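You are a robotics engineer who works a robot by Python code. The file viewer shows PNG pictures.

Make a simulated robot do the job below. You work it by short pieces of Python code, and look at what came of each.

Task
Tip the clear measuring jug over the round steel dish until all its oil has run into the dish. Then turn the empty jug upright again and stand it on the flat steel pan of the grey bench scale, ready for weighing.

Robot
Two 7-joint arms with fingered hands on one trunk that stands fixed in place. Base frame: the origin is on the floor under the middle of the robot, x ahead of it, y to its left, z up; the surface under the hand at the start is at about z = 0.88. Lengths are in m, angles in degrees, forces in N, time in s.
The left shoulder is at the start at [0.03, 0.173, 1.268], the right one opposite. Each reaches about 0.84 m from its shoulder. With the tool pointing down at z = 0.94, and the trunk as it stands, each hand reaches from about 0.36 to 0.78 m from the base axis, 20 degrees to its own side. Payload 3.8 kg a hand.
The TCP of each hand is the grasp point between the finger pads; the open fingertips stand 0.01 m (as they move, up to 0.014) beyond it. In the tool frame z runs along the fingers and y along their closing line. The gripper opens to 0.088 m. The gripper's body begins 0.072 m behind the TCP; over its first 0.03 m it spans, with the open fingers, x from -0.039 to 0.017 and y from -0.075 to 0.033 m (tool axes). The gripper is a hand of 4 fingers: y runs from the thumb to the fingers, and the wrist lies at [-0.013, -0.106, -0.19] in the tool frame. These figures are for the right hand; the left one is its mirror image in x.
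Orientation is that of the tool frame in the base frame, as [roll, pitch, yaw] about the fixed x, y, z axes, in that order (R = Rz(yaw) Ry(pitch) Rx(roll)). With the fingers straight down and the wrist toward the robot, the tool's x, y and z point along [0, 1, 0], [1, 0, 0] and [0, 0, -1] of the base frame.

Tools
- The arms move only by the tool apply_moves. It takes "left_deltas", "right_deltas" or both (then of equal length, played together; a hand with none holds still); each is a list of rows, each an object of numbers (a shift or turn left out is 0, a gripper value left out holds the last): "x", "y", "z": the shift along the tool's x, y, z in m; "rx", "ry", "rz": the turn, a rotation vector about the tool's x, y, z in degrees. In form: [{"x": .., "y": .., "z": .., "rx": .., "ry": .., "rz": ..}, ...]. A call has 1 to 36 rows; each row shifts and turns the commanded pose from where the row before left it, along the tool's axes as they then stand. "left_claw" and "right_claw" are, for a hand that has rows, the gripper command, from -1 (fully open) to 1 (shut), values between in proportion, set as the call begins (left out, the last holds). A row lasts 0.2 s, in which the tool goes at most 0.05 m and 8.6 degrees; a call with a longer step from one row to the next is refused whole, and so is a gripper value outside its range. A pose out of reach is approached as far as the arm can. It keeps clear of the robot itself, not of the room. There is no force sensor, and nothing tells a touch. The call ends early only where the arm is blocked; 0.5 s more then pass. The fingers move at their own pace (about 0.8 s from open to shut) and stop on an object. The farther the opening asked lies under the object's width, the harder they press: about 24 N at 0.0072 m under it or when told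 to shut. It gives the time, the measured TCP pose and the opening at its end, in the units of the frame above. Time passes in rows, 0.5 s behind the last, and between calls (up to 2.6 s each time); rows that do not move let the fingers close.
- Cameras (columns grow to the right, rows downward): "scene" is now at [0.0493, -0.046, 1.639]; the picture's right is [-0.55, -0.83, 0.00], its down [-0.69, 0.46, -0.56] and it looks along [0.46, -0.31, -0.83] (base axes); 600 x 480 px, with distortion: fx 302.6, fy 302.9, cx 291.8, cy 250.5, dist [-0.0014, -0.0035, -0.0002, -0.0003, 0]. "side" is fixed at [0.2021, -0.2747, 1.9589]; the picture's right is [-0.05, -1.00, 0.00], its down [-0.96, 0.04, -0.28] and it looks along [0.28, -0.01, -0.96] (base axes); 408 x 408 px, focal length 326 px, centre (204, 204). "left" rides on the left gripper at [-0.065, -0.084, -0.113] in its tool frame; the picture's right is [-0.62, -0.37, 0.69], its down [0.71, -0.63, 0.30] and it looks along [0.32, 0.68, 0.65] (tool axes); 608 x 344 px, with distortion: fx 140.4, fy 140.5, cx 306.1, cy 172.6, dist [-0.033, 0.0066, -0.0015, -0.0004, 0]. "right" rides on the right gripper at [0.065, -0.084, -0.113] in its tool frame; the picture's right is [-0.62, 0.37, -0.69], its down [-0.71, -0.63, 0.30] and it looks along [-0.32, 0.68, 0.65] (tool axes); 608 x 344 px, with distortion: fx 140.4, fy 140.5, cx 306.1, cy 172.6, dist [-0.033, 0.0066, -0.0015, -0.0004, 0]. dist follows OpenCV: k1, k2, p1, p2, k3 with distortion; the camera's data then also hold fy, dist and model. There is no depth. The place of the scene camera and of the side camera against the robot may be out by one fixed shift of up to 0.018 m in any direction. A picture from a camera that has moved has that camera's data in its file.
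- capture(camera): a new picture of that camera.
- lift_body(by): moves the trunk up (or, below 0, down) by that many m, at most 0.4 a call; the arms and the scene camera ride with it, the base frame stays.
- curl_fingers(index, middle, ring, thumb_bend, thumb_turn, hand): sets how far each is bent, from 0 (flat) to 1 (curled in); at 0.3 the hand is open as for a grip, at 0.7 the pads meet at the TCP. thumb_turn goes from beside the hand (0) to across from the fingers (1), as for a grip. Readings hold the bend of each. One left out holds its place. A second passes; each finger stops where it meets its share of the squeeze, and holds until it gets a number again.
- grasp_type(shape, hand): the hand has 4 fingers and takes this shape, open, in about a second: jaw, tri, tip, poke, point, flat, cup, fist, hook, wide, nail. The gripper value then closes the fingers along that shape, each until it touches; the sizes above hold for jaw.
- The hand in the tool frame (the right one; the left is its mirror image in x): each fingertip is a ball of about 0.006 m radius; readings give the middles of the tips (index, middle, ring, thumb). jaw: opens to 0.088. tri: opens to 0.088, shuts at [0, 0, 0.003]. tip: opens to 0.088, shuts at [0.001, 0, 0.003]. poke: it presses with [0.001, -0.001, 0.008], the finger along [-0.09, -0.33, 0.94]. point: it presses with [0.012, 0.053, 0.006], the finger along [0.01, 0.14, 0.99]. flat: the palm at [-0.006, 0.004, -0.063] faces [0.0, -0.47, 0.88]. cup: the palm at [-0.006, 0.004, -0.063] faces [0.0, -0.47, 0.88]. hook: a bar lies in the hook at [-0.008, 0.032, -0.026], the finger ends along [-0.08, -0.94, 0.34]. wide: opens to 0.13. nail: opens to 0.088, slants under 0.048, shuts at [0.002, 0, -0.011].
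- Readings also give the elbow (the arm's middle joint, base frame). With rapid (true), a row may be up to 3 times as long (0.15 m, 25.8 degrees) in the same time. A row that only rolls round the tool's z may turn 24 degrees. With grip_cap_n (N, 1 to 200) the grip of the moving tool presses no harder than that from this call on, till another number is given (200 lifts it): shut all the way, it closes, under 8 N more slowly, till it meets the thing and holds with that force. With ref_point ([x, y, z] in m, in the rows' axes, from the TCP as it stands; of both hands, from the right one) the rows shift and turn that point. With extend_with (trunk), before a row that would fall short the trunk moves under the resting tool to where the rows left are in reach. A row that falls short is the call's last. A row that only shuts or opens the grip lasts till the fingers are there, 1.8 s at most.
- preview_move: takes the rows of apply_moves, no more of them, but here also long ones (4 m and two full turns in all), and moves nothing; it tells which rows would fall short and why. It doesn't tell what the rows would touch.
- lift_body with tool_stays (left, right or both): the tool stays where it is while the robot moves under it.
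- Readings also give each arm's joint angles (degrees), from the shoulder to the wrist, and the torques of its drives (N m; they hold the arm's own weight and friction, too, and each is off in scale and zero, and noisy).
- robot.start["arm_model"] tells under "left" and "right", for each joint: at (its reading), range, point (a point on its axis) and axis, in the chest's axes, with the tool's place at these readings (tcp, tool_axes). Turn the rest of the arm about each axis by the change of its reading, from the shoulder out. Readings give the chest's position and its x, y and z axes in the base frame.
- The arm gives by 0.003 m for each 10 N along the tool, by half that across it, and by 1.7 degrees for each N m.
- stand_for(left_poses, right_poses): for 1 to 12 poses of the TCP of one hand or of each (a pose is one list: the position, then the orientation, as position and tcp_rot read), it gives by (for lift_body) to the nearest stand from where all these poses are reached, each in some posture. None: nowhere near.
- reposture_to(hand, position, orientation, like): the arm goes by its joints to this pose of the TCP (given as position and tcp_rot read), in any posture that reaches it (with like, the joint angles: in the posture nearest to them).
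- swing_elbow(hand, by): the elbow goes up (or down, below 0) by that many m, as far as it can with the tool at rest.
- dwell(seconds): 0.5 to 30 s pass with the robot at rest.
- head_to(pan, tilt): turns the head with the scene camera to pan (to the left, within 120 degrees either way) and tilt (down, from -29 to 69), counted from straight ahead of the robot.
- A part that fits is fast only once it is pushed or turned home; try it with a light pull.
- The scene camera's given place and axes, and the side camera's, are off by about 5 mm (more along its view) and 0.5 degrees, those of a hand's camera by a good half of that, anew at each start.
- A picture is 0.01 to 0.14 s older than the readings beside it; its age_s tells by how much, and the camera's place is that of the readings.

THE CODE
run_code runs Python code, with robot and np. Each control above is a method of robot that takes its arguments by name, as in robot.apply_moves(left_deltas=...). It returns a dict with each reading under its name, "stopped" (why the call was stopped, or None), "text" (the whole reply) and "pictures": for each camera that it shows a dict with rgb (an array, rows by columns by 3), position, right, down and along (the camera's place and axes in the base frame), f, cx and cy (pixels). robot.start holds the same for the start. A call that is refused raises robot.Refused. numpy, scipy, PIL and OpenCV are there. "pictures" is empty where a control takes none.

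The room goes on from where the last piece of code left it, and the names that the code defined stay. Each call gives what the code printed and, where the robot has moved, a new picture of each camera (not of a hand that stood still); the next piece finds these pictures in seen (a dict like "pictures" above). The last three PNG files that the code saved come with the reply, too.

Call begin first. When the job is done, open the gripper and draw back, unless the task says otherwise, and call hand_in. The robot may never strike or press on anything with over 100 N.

Request:
begin()

```text
The code runs in /workdir/runs/start0.
t: 0.0
left_position: [0.4691, -0.0151, 1.2662]
left_tcp_rot: [180.0, -0.1, 90.0]
left_gripper_width: 0.0876
left_shape: jaw
left_bend: [0.3, 0.3, 0.3, 0.3, 0.97]
left_fingertips: [[-0.0054, 0.049, 0.0017], [0.0097, 0.0493, 0.0025], [0.0225, 0.0504, -0.0004], [0.0002, -0.05, 0.0014]]
left_joint angles: [-27.9, 22.6, 8.4, 108.4, 118.1, -44.2, -106.9]
left_joint torques: [-3.25, -9.25, 2.42, -4.46, -0.23, 0.24, 0.01]
left_elbow: [0.1638, 0.2003, 1.5634]
right_position: [0.3315, -0.4737, 1.1942]
right_tcp_rot: [180.0, 0.0, 90.0]
right_gripper_width: 0.0879
right_shape: jaw
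right_bend: [0.3, 0.3, 0.3, 0.3, 0.97]
right_fingertips: [[0.0047, 0.0487, 0.0018], [-0.0086, 0.0502, 0.0027], [-0.0226, 0.0502, 0.0007], [0.0003, -0.0497, 0.0008]]
right_joint angles: [39.3, 0.9, -13.1, 116.8, -141.4, -30.1, 92.6]
right_joint torques: [-1.95, -9.08, 1.57, -4.82, 0.19, -0.07, -0.12]
right_elbow: [0.0572, -0.3122, 1.561]
trunk travel left (down, up): [-0.275, 0.315]
chest position: [0.001, 0.0006, 1.2679]
chest axes: [[1.0, -0.0002, -0.0002], [0.0002, 1.0, 0.0001], [0.0002, -0.0001, 1.0]]
head pan, tilt: [-33.6, 56.3]
at 0 s; pictures: scene, right, left, side
```

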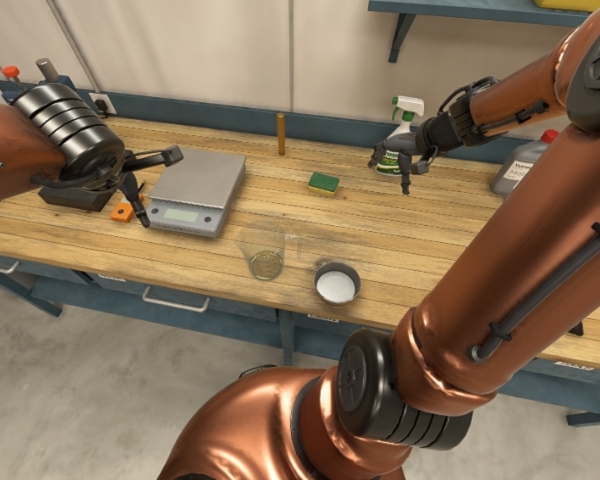

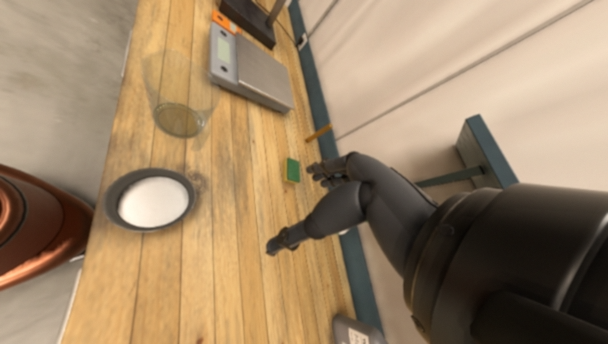

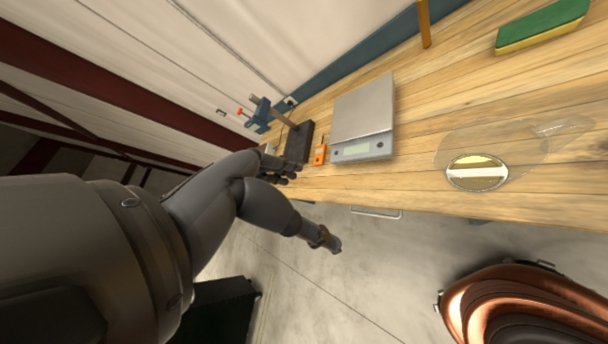

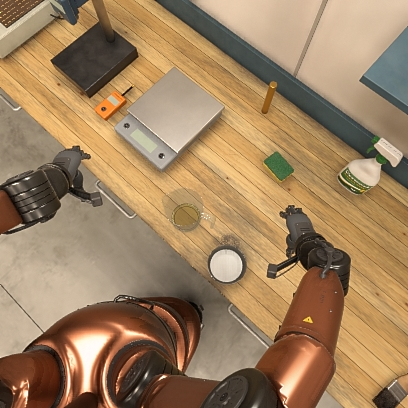

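```python
from PIL import Image
import cv2, json
print(robot.start.keys())
print(robot.start['arm_model'])
P=robot.start['pictures']
for k,v in P.items(): print(k,{a:b for a,b in v.items() if a!='rgb'})
def crop(pic,box,s,name):
    im=Image.fromarray(pic['rgb']).crop(box)
    im=im.resize((int(im.width*s),int(im.height*s)),Image.BICUBIC); im.save(name)
crop(P['scene'],(220,200,380,320),6,'a.png')
crop(P['side'],(150,175,260,295),8,'b.png')
crop(P['left'],(420,90,608,210),5,'c.png')
```

```text
dict_keys(['stopped', 'text', 't', 'left_position', 'left_tcp_rot', 'left_gripper_width', 'left_shape', 'left_bend', 'left_fingertips', 'left_joint angles', 'left_joint torques', 'left_elbow', 'right_position', 'right_tcp_rot', 'right_gripper_width', 'right_shape', 'right_bend', 'right_fingertips', 'right_joint angles', 'right_joint torques', 'right_elbow', 'trunk travel left (down, up)', 'chest position', 'chest axes', 'head pan, tilt', 'pictures', 'arm_model'])
{'left': {'at': [-27.95, 22.6, 8.45, 108.42, 118.06, -44.19, -106.86], 'range': [[-129.0, 129.0], [-84.0, 118.0], [-147.0, 147.0], [2.0, 147.0], [-164.0, 164.0], [-115.0, 115.0], [-172.0, 172.0]], 'point': [[0.0298, 0.1193, -0.1483], [0.0297, 0.1736, 0.0002], [0.0626, 0.1879, 0.0901], [0.1653, 0.1979, 0.2939], [0.2415, 0.132, 0.2804], [0.3615, -0.003, 0.1892], [0.4036, -0.0031, 0.1333]], 'axis': [[-0.0002, 0.343, 0.9393], [0.4687, 0.8298, -0.3029], [-0.3393, -0.1475, -0.9291], [0.5834, 0.7418, -0.3308], [-0.5929, 0.6673, 0.4507], [-0.7642, -0.2899, -0.5761], [-0.602, 0.0004, 0.7985]], 'slides': [False, False, False, False, False, False, False], 'tcp': [0.4674, -0.0157, -0.0006], 'tool_axes': [[0.0002, 1.0, -0.0003], [1.0, -0.0002, 0.0003], [0.0003, -0.0003, -1.0]]}, 'right': {'at': [39.32, 0.89, -13.11, 116.82, -141.42,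 -30.08, 92.57], 'range': [[-129.0, 129.0], [-84.0, 118.0], [-147.0, 147.0], [2.0, 147.0], [-164.0, 164.0], [-115.0, 115.0], [-172.0, 172.0]], 'point': [[0.0298, -0.1191, -0.1483], [0.0297, -0.1733, 0.0003], [0.0309, -0.2073, 0.0908], [0.0552, -0.313, 0.2919], [0.1166, -0.3837, 0.2525], [0.2257, -0.4851, 0.1154], [0.2678, -0.4852, 0.0595]], 'axis': [[0.0002, 0.3428, -0.9394], [0.6336, 0.7267, 0.2653], [0.0118, -0.352, 0.9359], [0.7926, 0.574, 0.2059], [0.5387, -0.5011, -0.6773], [-0.7977, -0.0447, -0.6014], [0.602, -0.0003, -0.7985]], 'slides': [False, False, False, False, False, False, False], 'tcp': [0.3316, -0.4726, -0.0744], 'tool_axes': [[0.0002, 1.0, -0.0003], [1.0, -0.0002, 0.0003], [0.0003, -0.0002, -1.0]]}}
scene {'position': array([ 0.0493, -0.046 ,  1.639 ]), 'right': array([-0.5532, -0.833 ,  0.    ]), 'down': array([-0.693 ,  0.4602, -0.555 ]), 'along': array([ 0.4624, -0.307 , -0.8318]), 'f': 302.6, 'cx': 291.8, 'cy': 250.5, 'fy': 302.9, 'dist': array([-0.0014, -0.0035, -0.0002, -0.0003,  0.    ]), 'model': 'radial', 'age_s': 0.048}
right {'position': array([ 0.2474, -0.4078,  1.3071]), 'right': array([ 0.3685, -0.6201,  0.6926]), 'down': array([-0.63  , -0.7145, -0.3045]), 'along': array([ 0.6836, -0.3241, -0.654 ]), 'f': 140.4, 'cx': 306.1, 'cy': 172.6, 'fy': 140.5, 'dist': array([-0.033 ,  0.0066, -0.0015, -0.0004,  0.    ]), 'model': 'radial', 'age_s': 0.045}
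left {'position': array([ 0.3833, -0.0817,  1.3809]), 'right': array([-0.3703, -0.62  , -0.6917]), 'down': array([-0.6289,  0.7154, -0.3046]), 'along': array([ 0.6837,  0.3221, -0.6548]), 'f': 140.4, 'cx': 306.1, 'cy': 172.6, 'fy': 140.5, 'dist': array([-0.033 ,  0.0066, -0.0015, -0.0004,  0.    ]), 'model': 'radial', 'age_s': 0.027}
side {'position': array([ 0.2021, -0.2747,  1.9589]), 'right': array([-0.0462, -0.9989,  0.    ]), 'down': array([-0.9584,  0.0444, -0.2819]), 'along': array([ 0.2816, -0.013 , -0.9595]), 'f': 326.1, 'cx': 204.0, 'cy': 204.0, 'age_s': 0.048}
at 0 s; pictures: a.png, b.png, c.png
```

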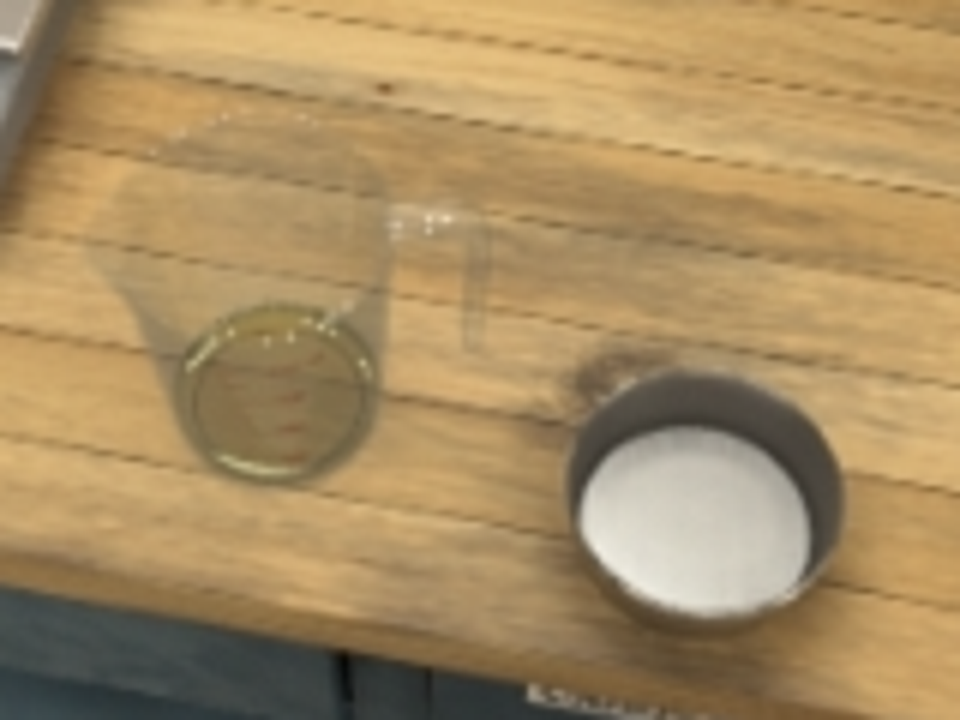

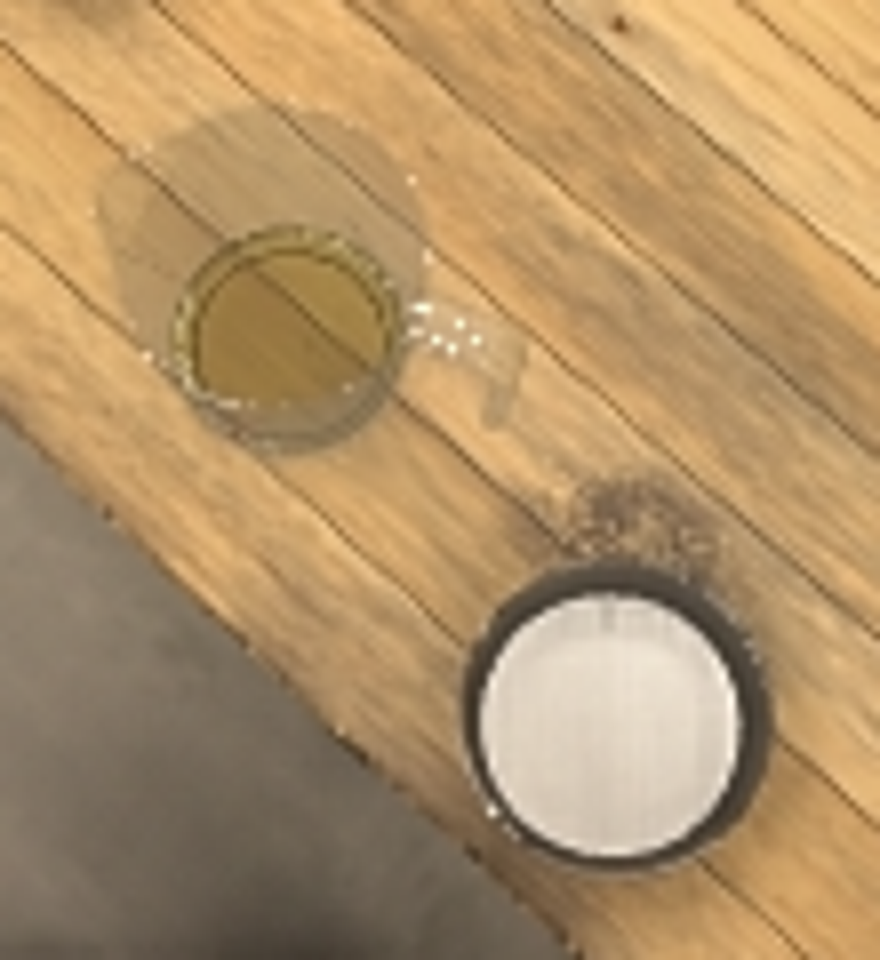

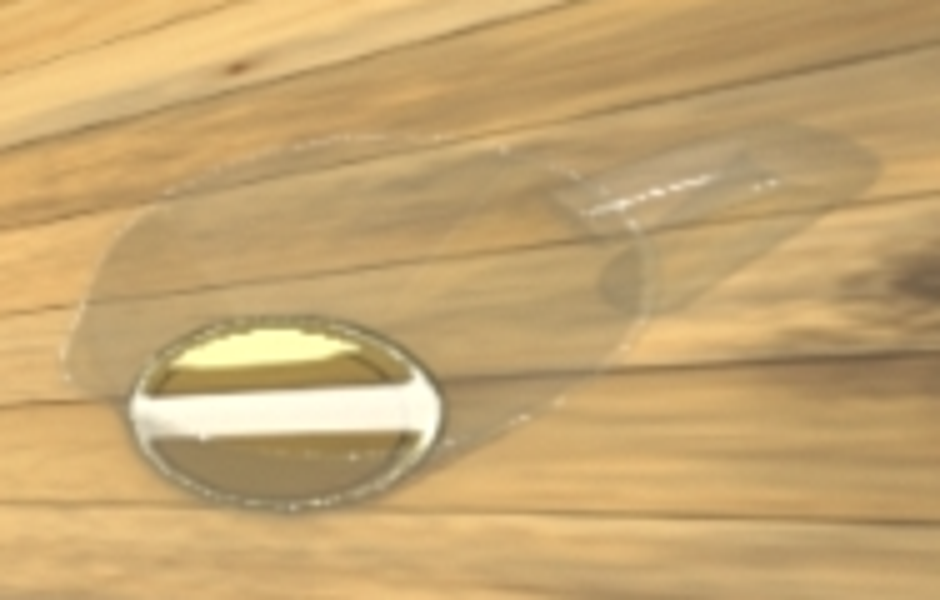

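```python
from scipy.spatial.transform import Rotation as Rot
from scipy.optimize import least_squares
from PIL import ImageDraw
np.set_printoptions(precision=4,suppress=True,linewidth=150)
def Kd(p):
    K=np.array([[p['f'],0,p['cx']],[0,p.get('fy',p['f']),p['cy']],[0,0,1.]])
    return K,np.array(p.get('dist',np.zeros(5)),float)
def Rc(p): return np.array([p['right'],p['down'],p['along']],float)
def ray(p,u,v):
    K,d=Kd(p)
    n=cv2.undistortPointsIter(np.array([[[u,v]]],float),K,d,None,None,(3,100,1e-9))[0,0]
    r=Rc(p).T@np.array([n[0],n[1],1]); return r/np.linalg.norm(r)
def proj(p,X):
    K,d=Kd(p); X=np.atleast_2d(X)
    c=(X-p['position'])@Rc(p).T
    return cv2.projectPoints(c.astype(float),np.zeros(3),np.zeros(3),K,d)[0][:,0]
def onz(p,u,v,z):
    r=ray(p,u,v); return p['position']+r*(z-p['position'][2])/r[2]
def tri(obs):
    A=np.zeros((3,3));b=np.zeros(3)
    for p,u,v in obs:
        r=ray(p,u,v);M=np.eye(3)-np.outer(r,r);A+=M;b+=M@p['position']
    X=np.linalg.solve(A,b)
    return X,[np.round(proj(p,X)[0]-[u,v],1) for p,u,v in obs]
def zoom(pic,box,s,name,pts=None,grid=10,enh=False):
    a=pic['rgb']
    im=Image.fromarray(a).crop(box)
    if enh:
        b=np.array(im).astype(float); lo,hi=np.percentile(b,1,axis=(0,1)),np.percentile(b,99,axis=(0,1))
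        im=Image.fromarray(np.clip((b-lo)/(hi-lo)*255,0,255).astype(np.uint8))
    im=im.resize((int(im.width*s),int(im.height*s)),Image.BICUBIC)
    d=ImageDraw.Draw(im)
    if grid:
        for u in range((box[0]//grid+1)*grid,box[2],grid):
            x=(u-box[0]+.5)*s; d.line([x,0,x,6],fill='red'); d.text((x-8,7),str(u),fill='red')
        for v in range((box[1]//grid+1)*grid,box[3],grid):
            y=(v-box[1]+.5)*s; d.line([0,y,6,y],fill='red'); d.text((8,y-5),str(v),fill='red')
    if pts is not None:
        for u,v in proj(pic,np.array(pts)):
            x=(u-box[0]+.5)*s;y=(v-box[1]+.5)*s; d.ellipse([x-1.2,y-1.2,x+1.2,y+1.2],fill=(0,0,255))
    im.save(name)
def zc(box,s,x,y): return (box[0]+x/s-.5, box[1]+y/s-.5)
S,D,L,Rr=P['scene'],P['side'],P['left'],P['right']
a=lambda x,y:(S,*zc((220,200),6,x,y)); b=lambda x,y:(D,*zc((150,175),8,x,y)); c=lambda x,y:(L,*zc((420,90),5,x,y))
print('knot',tri([a(385,88),b(620,22),c(237,68)]))
print('oil c',tri([a(277,388),b(287,325),c(287,412),(Rr,179,120)]))
print('spout',tri([a(82,250),b(97,200),c(62,370)]))
print('dish bottom',tri([a(695,520),b(610,725),(Rr,153,202)]))
print('handle end',tri([a(475,355),b(495,425),c(620,290)]))
zoom(Rr,(90,30,250,240),5,'a.png')
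zoom(D,(100,55,240,180),7,'b.png')
zoom(S,(135,140,260,245),8,'c.png')
```

```text
knot (array([ 0.6026, -0.377 ,  0.8852]), [array([-1.2,  0.2]), array([0.9, 2.3]), array([-2.2, -1.6])])
oil c (array([ 0.4589, -0.2271,  0.9029]), [array([-0.6,  0.9]), array([0.8, 5. ]), array([-3.6, -2.2]), array([ 4.2, -2.2])])
spout (array([ 0.491 , -0.1633,  1.0316]), [array([-0.9, -0. ]), array([0.5, 1. ]), array([-0.6, -0.9])])
dish bottom (array([ 0.2936, -0.3491,  0.9097]), [array([0.1, 0.1]), array([0.4, 3.5]), array([ 5.8, -4.7])])
handle end (array([ 0.4217, -0.3117,  0.9157]), [array([-1.4, -0.7]), array([0.9, 1.5]), array([-1.2, -0.3])])
at 0 s; pictures: a.png, b.png, c.png
```

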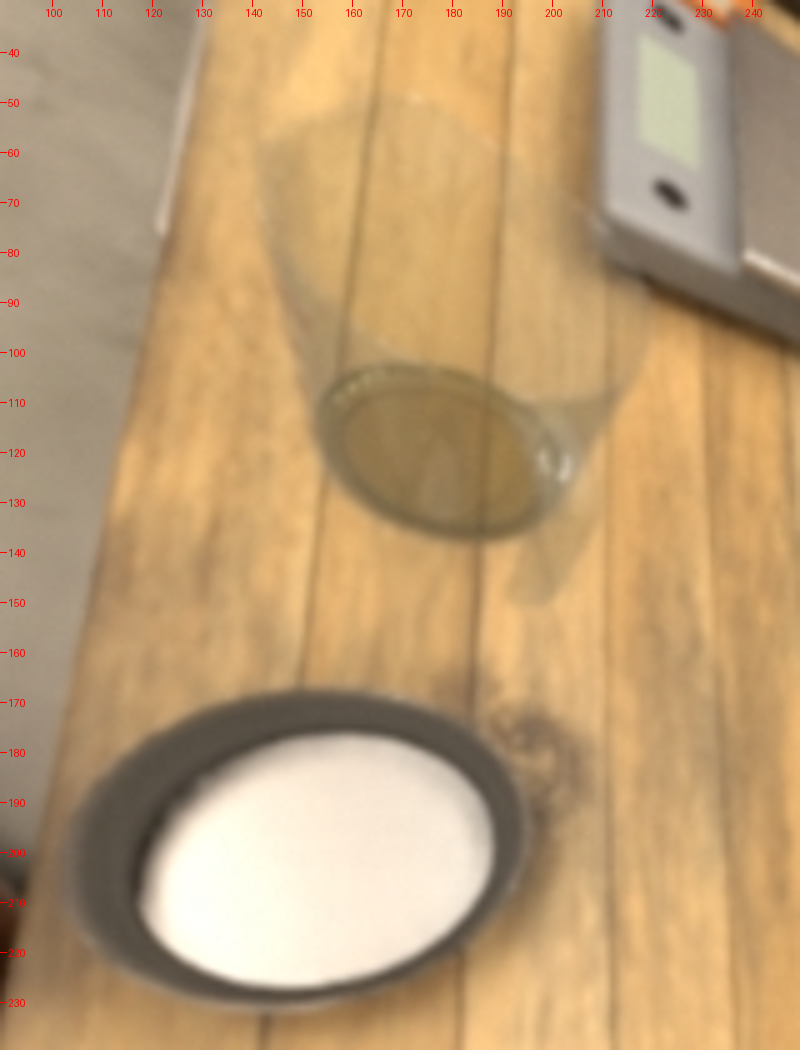

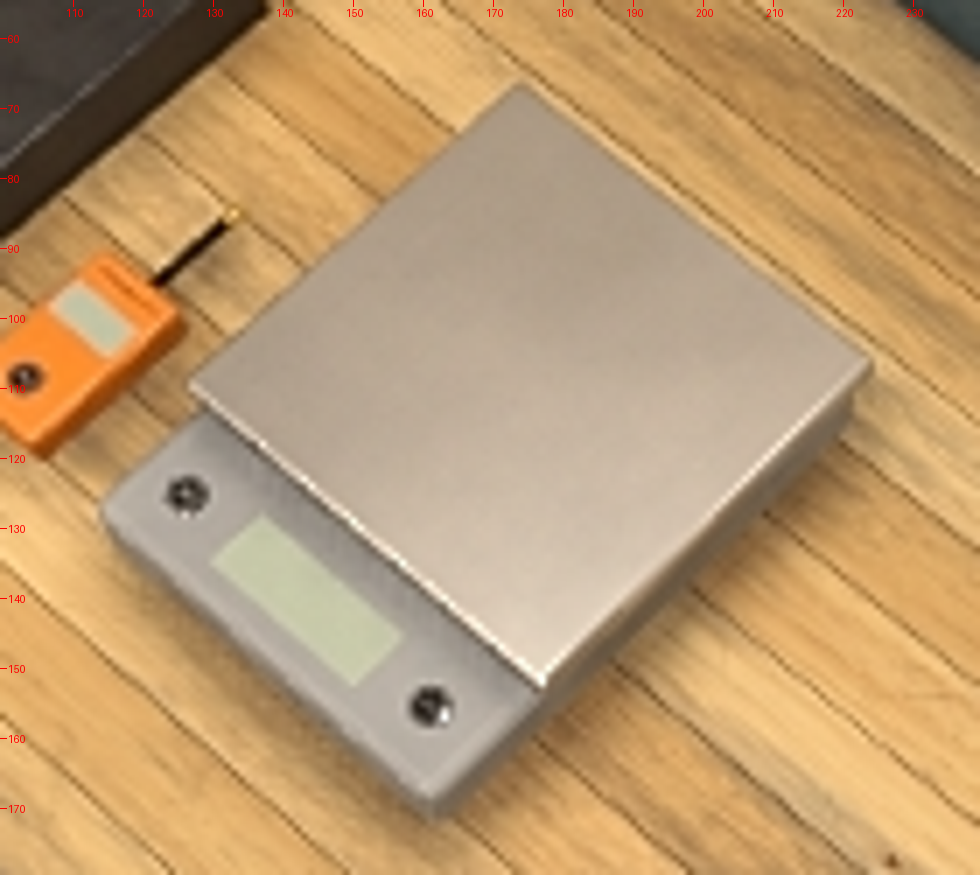

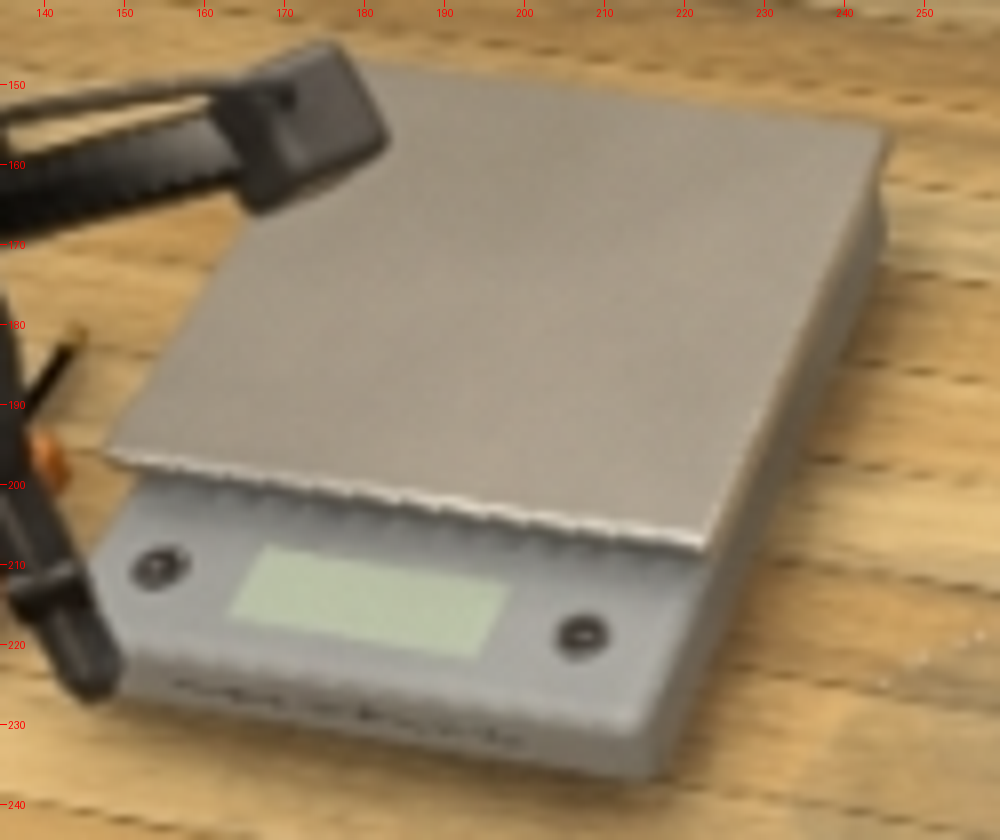

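```python
st={'r':robot.start}
def upd(r): st['r']=r; return r
def pose(h):
    r=st['r']; return np.array(r[h+'_position']),Rot.from_euler('xyz',r[h+'_tcp_rot'],degrees=True).as_matrix()
def eul(R): return Rot.from_matrix(R).as_euler('xyz',degrees=True)
def Rz(a): return Rot.from_euler('z',a,degrees=True).as_matrix()
def Ry(a): return Rot.from_euler('y',a,degrees=True).as_matrix()
def Rx(a): return Rot.from_euler('x',a,degrees=True).as_matrix()
def rows_from(poses,p0,R0):
    rows=[]
    for p,R in poses:
        d=R0.T@(p-p0); rv=Rot.from_matrix(R0.T@R).as_rotvec(degrees=True)
        rows.append(dict(x=float(d[0]),y=float(d[1]),z=float(d[2]),rx=float(rv[0]),ry=float(rv[1]),rz=float(rv[2])))
        p0,R0=p,R
    return rows
def interp(p0,R0,p1,R1,ds=0.025,da=5,smooth=True):
    rv=Rot.from_matrix(R0.T@R1).as_rotvec()
    n=max(np.linalg.norm(p1-p0)/ds,np.degrees(np.linalg.norm(rv))/da)
    n=max(1,int(np.ceil(n*(1.5 if smooth else 1))))
    out=[]
    for i in range(1,n+1):
        s=i/n
        if smooth: s=s*s*(3-2*s)
        out.append((p0+(p1-p0)*s,R0@Rot.from_rotvec(rv*s).as_matrix()))
    return out
def show(h):
    r=st['r']; print('t',r['t'],h,r[h+'_position'],r[h+'_tcp_rot'],'w',r[h+'_gripper_width'],'q',r[h+'_joint angles'],'elb',r[h+'_elbow'],'stop',r['stopped'])
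def play(h,rows,**kw):
    for i in range(0,len(rows),36):
        r=upd(robot.apply_moves(**{h+'_deltas':rows[i:i+36]},**kw))
        if r['stopped']: print('STOPPED',r['text']); break
    show(h); return r
def goto(h,p,R=None,ds=0.03,da=5.5,**kw):
    p0,R0=pose(h)
    if R is None: R=R0
    return play(h,rows_from(interp(p0,R0,np.array(p,float),R,ds,da),p0,R0),**kw)
def prev(h,poses):
    p0,R0=pose(h)
    r=robot.preview_move(**{h+'_deltas':rows_from([(np.array(p,float),R) for p,R in poses],p0,R0)}); print(r['text']); return r
# side grasp orientation: tool z heading psi, pitched down by th, tool x up (right hand)
def Rside(psi,th=0):
    R=np.array([[0,0,1.],[0,-1,0],[1,0,0]]).T
    return Rz(psi)@Ry(th)@R
print(Rside(90,90),eul(Rside(90,90)))
AM=robot.start['arm_model']
def fk(h,q,chest=None):
    m=AM[h]; R=np.eye(3); t=np.zeros(3); pts=[]
    for i in range(7):
        a=np.array(m['axis'][i]);a=a/np.linalg.norm(a);p=np.array(m['point'][i])
        pts.append(R@p+t)
        Ri=Rot.from_rotvec(a*np.radians(q[i]-m['at'][i])).as_matrix()
        t=R@(p-Ri@p)+t; R=R@Ri
    c=np.array(st['r']['chest position'] if chest is None else chest)
    return R@np.array(m['tcp'])+t+c, R@np.array(m['tool_axes']).T, np.array(pts)+c
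def ik(h,p,R,q0,chest=None,w=0.0005):
    rg=np.array(AM[h]['range']);q0=np.clip(np.array(q0,float),rg[:,0]+1,rg[:,1]-1)
    def f(q):
        a,B,_=fk(h,q,chest); return np.r_[(a-p)*10,Rot.from_matrix(B.T@R).as_rotvec(),w*np.radians(q-q0)*10]
    s=least_squares(f,q0,bounds=(rg[:,0],rg[:,1])); return s.x,np.linalg.norm(s.fun[:6])
q=st['r']['right_joint angles']
for psi,th,p in [(64,60,(0.36,-0.42,1.13)),(64,30,(0.38,-0.39,1.08)),(64,20,(0.42,-0.31,0.98)),(64,0,(0.42,-0.31,0.98))]:
    q,e=ik('right',np.array(p),Rside(psi,th),q); print(psi,th,q.round(0),round(e,4),fk('right',q)[2][[3,5]].round(3).tolist())
prev('right',[((0.36,-0.42,1.13),Rside(64,60)),((0.38,-0.39,1.08),Rside(64,30)),((0.42,-0.31,0.98),Rside(64,20))]);
```

```text
[[ 0.  1.  0.]
 [ 1. -0.  0.]
 [ 0.  0. -1.]] [180.  -0.  90.]
64 60 [ 45.  11. -11. 125. -99. -33.  85.] 0.0001 [[0.095, -0.348, 1.533], [0.219, -0.469, 1.288]]
64 30 [ 57.  33.  -6. 117. -93. -60.  85.] 0.0 [[0.138, -0.423, 1.445], [0.21, -0.497, 1.164]]
64 20 [ 57.  56.   0. 112. -80. -64.  71.] 0.0 [[0.189, -0.449, 1.327], [0.245, -0.428, 1.033]]
64 0 [ 61.  67.   3. 101. -88. -78.  84.] 0.0 [[0.182, -0.46, 1.26], [0.242, -0.434, 0.967]]
every row is in reach
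right fingertips at the last pose, as now bent (base frame): [[0.466, -0.327, 0.983], [0.465, -0.331, 0.97], [0.462, -0.338, 0.957], [0.376, -0.286, 0.979]]
at 0 s; pictures: scene, side
```

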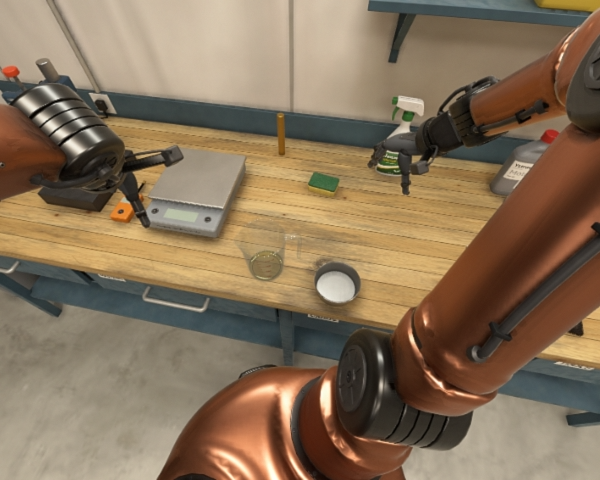

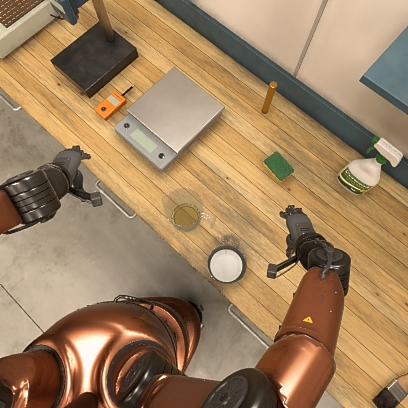

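```python
views=[('S0',S),('D0',D),('L0',L),('R0',Rr)]
r=goto('right',(0.38,-0.40,1.10),Rside(64,40))
R0d=Rside(90,90)
prev('left',[((0.42,-0.06,1.08),Rz(-55)@R0d)])
```

```text
t 3.6 right [0.381, -0.3979, 1.0987] [179.9, -49.9, 64.0] w 0.0878 q [50.5, 25.3, -10.6, 119.8, -92.6, -52.4, 84.3] elb [0.1337, -0.3949, 1.481] stop None
every row is in reach
left fingertips at the last pose, as now bent (base frame): [[0.442, -0.104, 1.079], [0.454, -0.097, 1.078], [0.466, -0.089, 1.081], [0.39, -0.02, 1.08]]
at 4 s; pictures: scene, right, side
```

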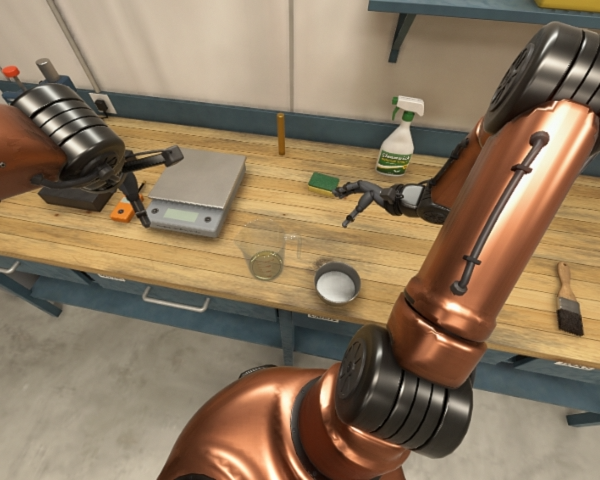

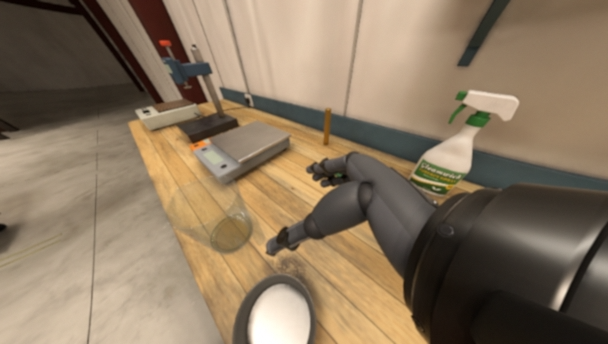

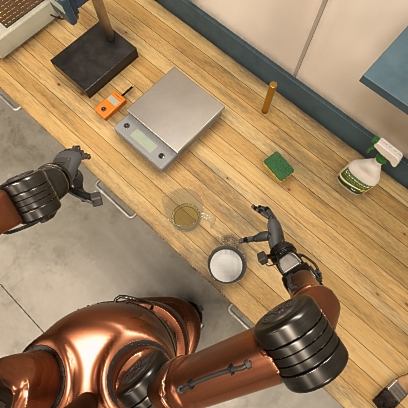

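```python
views.append(('R1',seen['right']))
r=goto('left',(0.40,-0.08,1.09),Rz(-55)@R0d)
```

```text
t 7.3 left [0.3981, -0.081, 1.09] [179.9, -0.1, 35.0] w 0.0876 q [-11.1, 40.0, 17.4, 123.7, 55.7, -10.3, -93.3] elb [0.2586, 0.1978, 1.4979] stop None
at 7 s; pictures: scene, left, side
```

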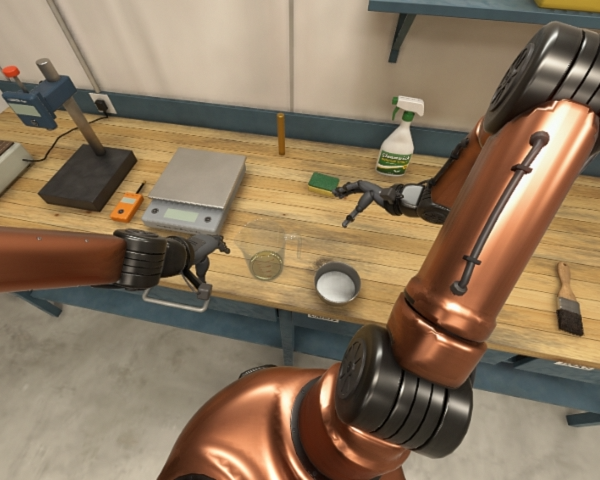

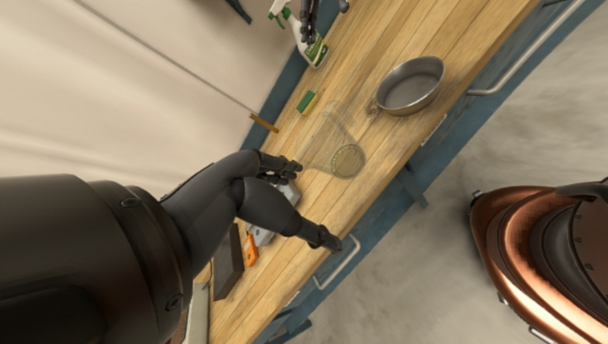

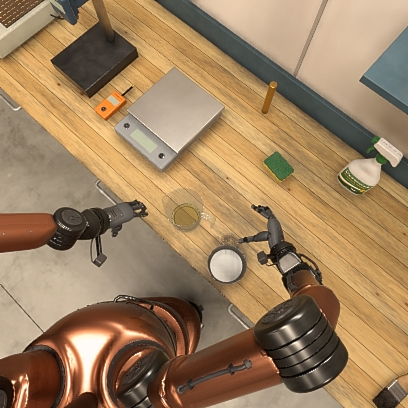

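```python
views.append(('L1',seen['left']))
zoom(seen['left'],(280,40,460,190),6,'a.png',enh=True)
r=goto('left',(0.42,-0.18,1.085),Rz(-25)@R0d)
p=r['pictures']['left']; views.append(('L2',p))
zoom(p,(300,20,560,220),4,'b.png',enh=False)
```

```text
t 9.3 left [0.4198, -0.1797, 1.0858] [-179.8, -0.1, 65.1] w 0.0876 q [-28.4, 53.5, 18.7, 108.0, 77.7, -36.4, -78.8] elb [0.2695, 0.0971, 1.4699] stop None
Traceback (most recent call last):
  File "code6", line 5, in <module>
    p=r['pictures']['left']; views.append(('L2',p))
      ~~~~~~~~~~~~~^^^^^^^^
KeyError: 'left'
at 9 s; pictures: scene, left, side, a.png
```

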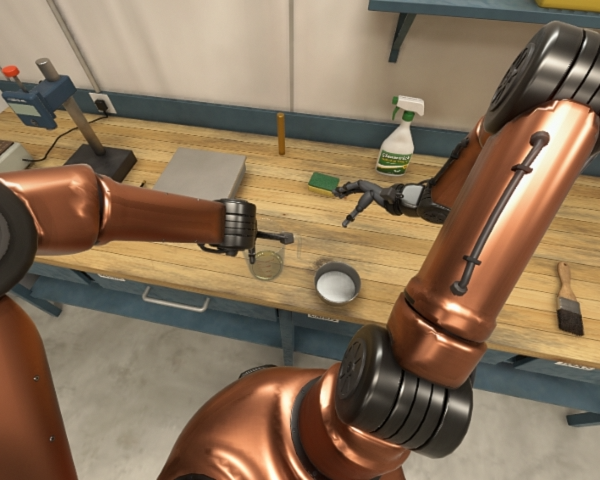

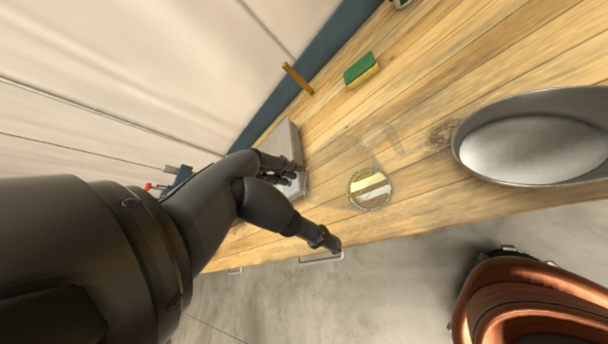

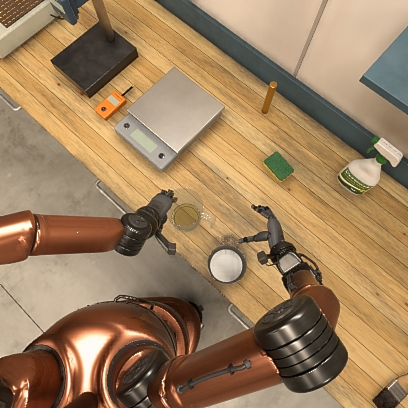

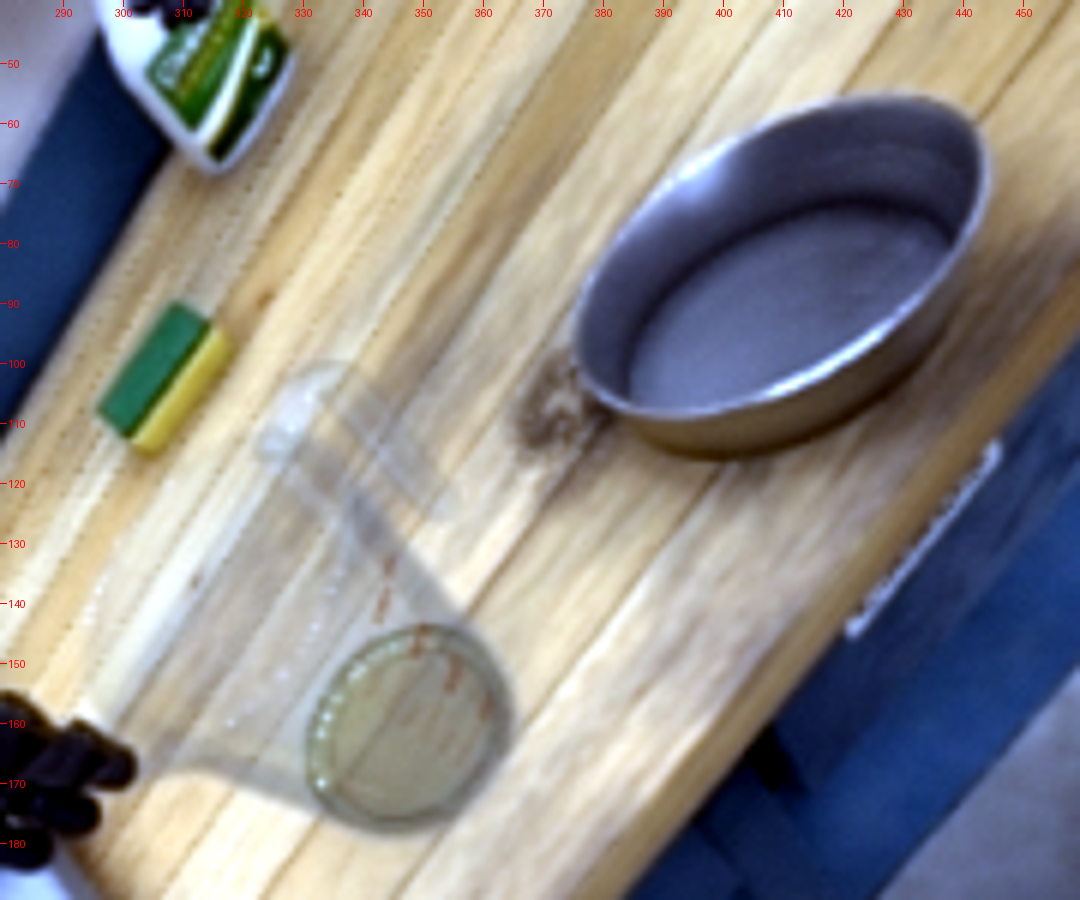

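```python
def cap(c): return robot.capture(camera=c)['pictures'][c]
p=seen['left']; views.append(('L2',p))
zoom(p,(290,105,420,220),8,'a.png',enh=True)
zoom(p,(420,70,608,200),5,'b.png')
prev('left',[((0.39,-0.11,1.085),Rz(-35)@R0d),((0.385,-0.115,0.99),Rz(-35)@R0d)])
for u,v in [(118,203),(235,305)]: print(onz(D,u,v,0.88))
for u,v in [(330,252),(560,205)]: print(onz(p,u,v,0.88))
```

```text
every row is in reach
left fingertips at the last pose, as now bent (base frame): [[0.422, -0.148, 0.988], [0.431, -0.137, 0.987], [0.439, -0.125, 0.99], [0.344, -0.087, 0.989]]
[0.536 0.007 0.88 ]
[ 0.1819 -0.3718  0.88  ]
[ 0.4853 -0.0492  0.88  ]
[ 0.249  -0.2883  0.88  ]
at 9 s; pictures: scene, side, a.png, b.png
```

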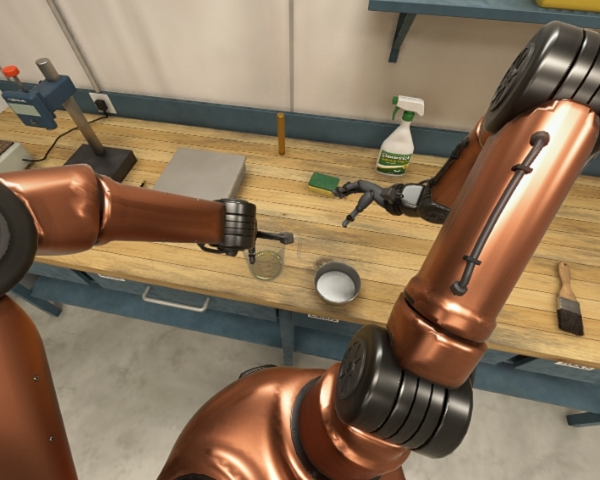

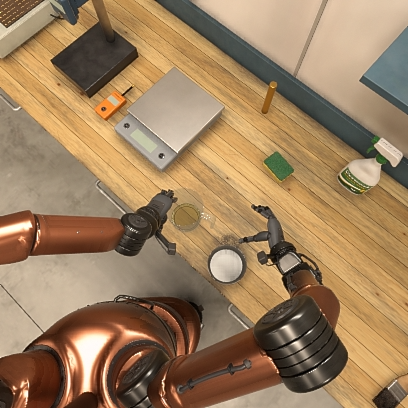

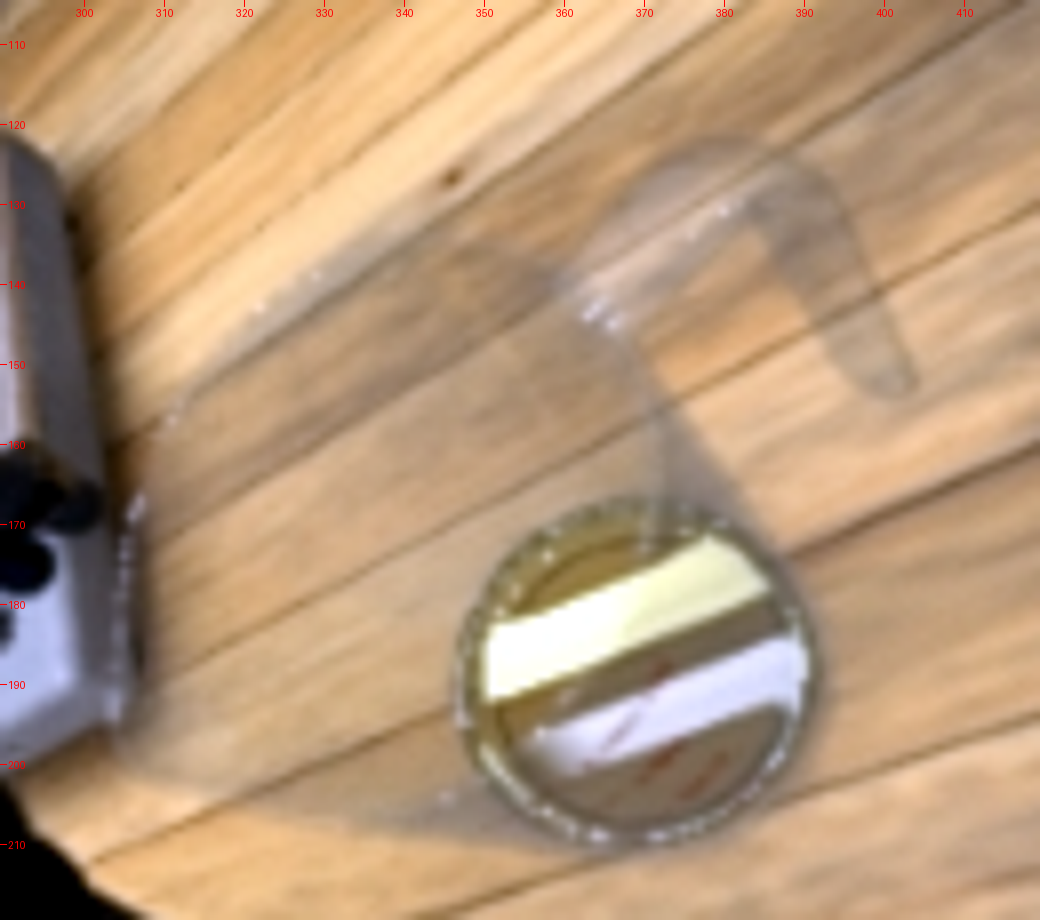

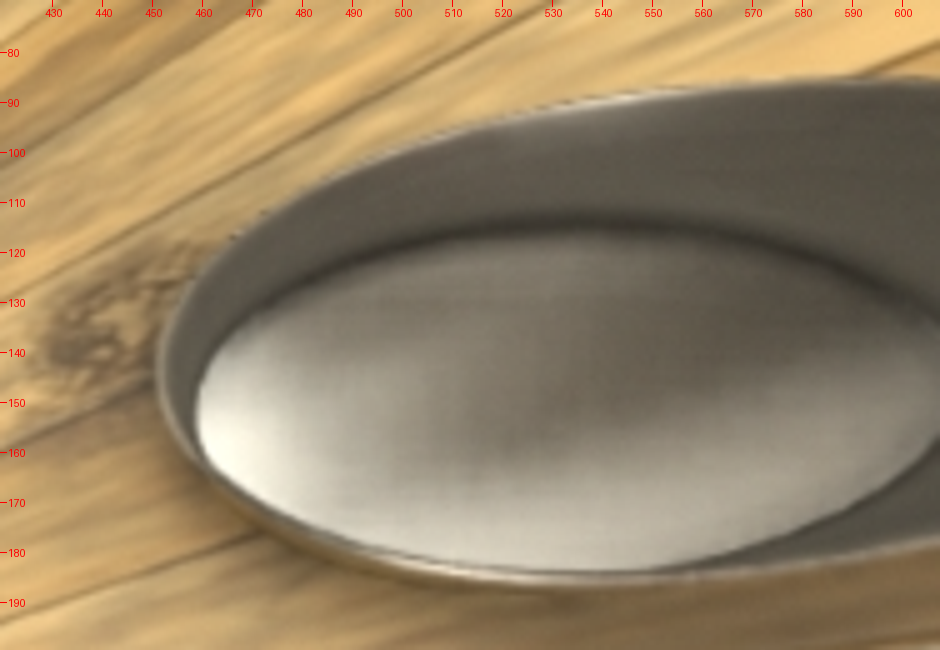

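```python
goto('left',(0.385,-0.125,1.085),Rz(-30)@R0d)
goto('left',(0.38,-0.135,0.955),Rz(-30)@R0d)
p=cap('left'); views.append(('L3',p)); print(p['position'])
zoom(p,(250,20,450,190),5,'a.png',enh=True)
```

```text
t 10.5 left [0.3848, -0.1248, 1.0838] [179.9, 0.3, 59.8] w 0.0876 q [-22.6, 45.6, 19.4, 123.5, 63.0, -33.4, -69.0] elb [0.2579, 0.139, 1.4941] stop None
t 12.4 left [0.3783, -0.1339, 0.9546] [-179.8, -0.3, 59.9] w 0.0876 q [-17.2, 68.3, 18.8, 118.4, 39.7, -45.6, -54.4] elb [0.3261, 0.1068, 1.3834] stop None
[ 0.2729 -0.1501  1.0686]
at 12 s; pictures: scene, left, side, a.png
```

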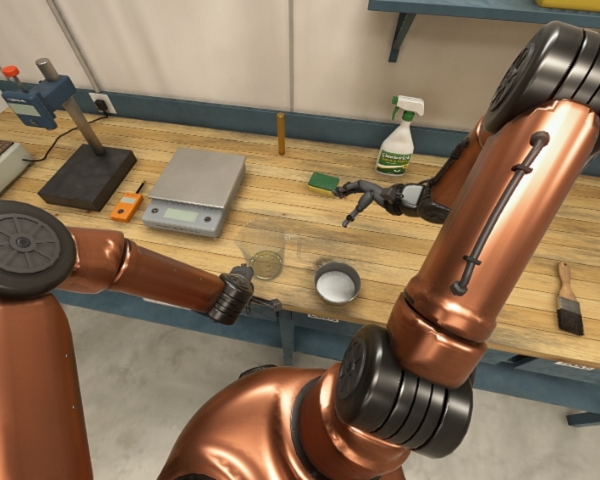

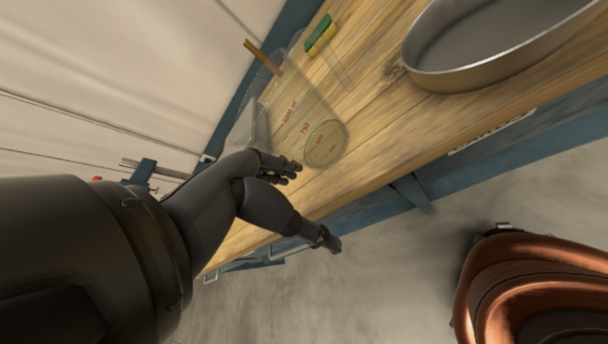

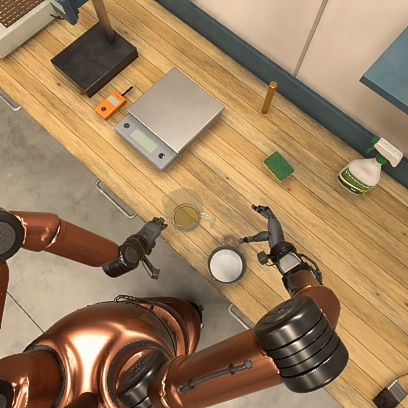

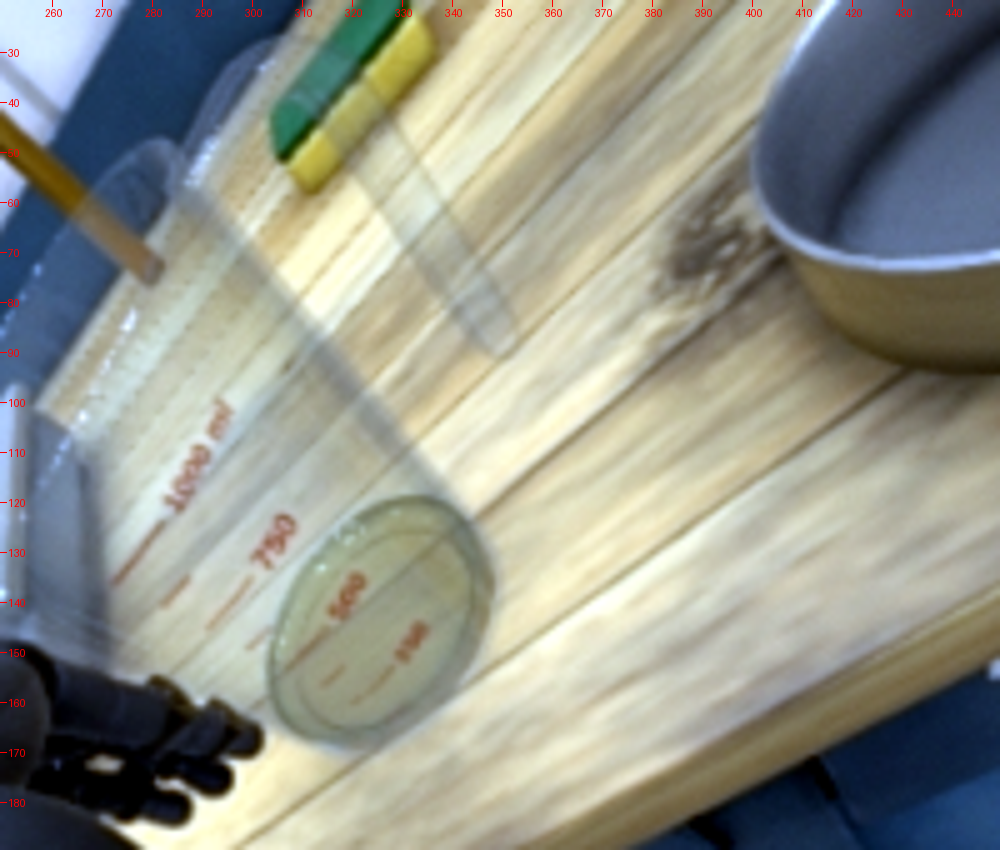

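```python
V=dict(views)
def ortho(p,z=0.88,x0=0.15,x1=0.95,y0=-0.75,y1=0.05,res=0.002):
    xs=np.arange(x1,x0,-res);ys=np.arange(y1,y0,-res)
    X,Y=np.meshgrid(xs,ys,indexing='ij'); W=np.stack([X,Y,np.full_like(X,z)],-1).reshape(-1,3)
    c=(W-p['position'])@Rc(p).T
    uv=proj(p,W); bad=(c[:,2]<=0.01)|(np.hypot(c[:,0],c[:,1])/np.maximum(c[:,2],1e-6)>2.8)
    uv[bad]=-10
    uv=uv.reshape(X.shape+(2,)).astype(np.float32)
    return cv2.remap(p['rgb'],uv[...,0],uv[...,1],cv2.INTER_CUBIC)
O={k:ortho(v) for k,v in V.items()}
print(list(O))
im=np.vstack([np.hstack([O[k][:400,:400] for k in ks]) for ks in (['S0','D0','L0','R0'],['R1','L1','L2','L3'])])
Image.fromarray(im).save('a.png')
```

```text
['S0', 'D0', 'L0', 'R0', 'R1', 'L1', 'L2', 'L3']
at 12 s; pictures: a.png
```

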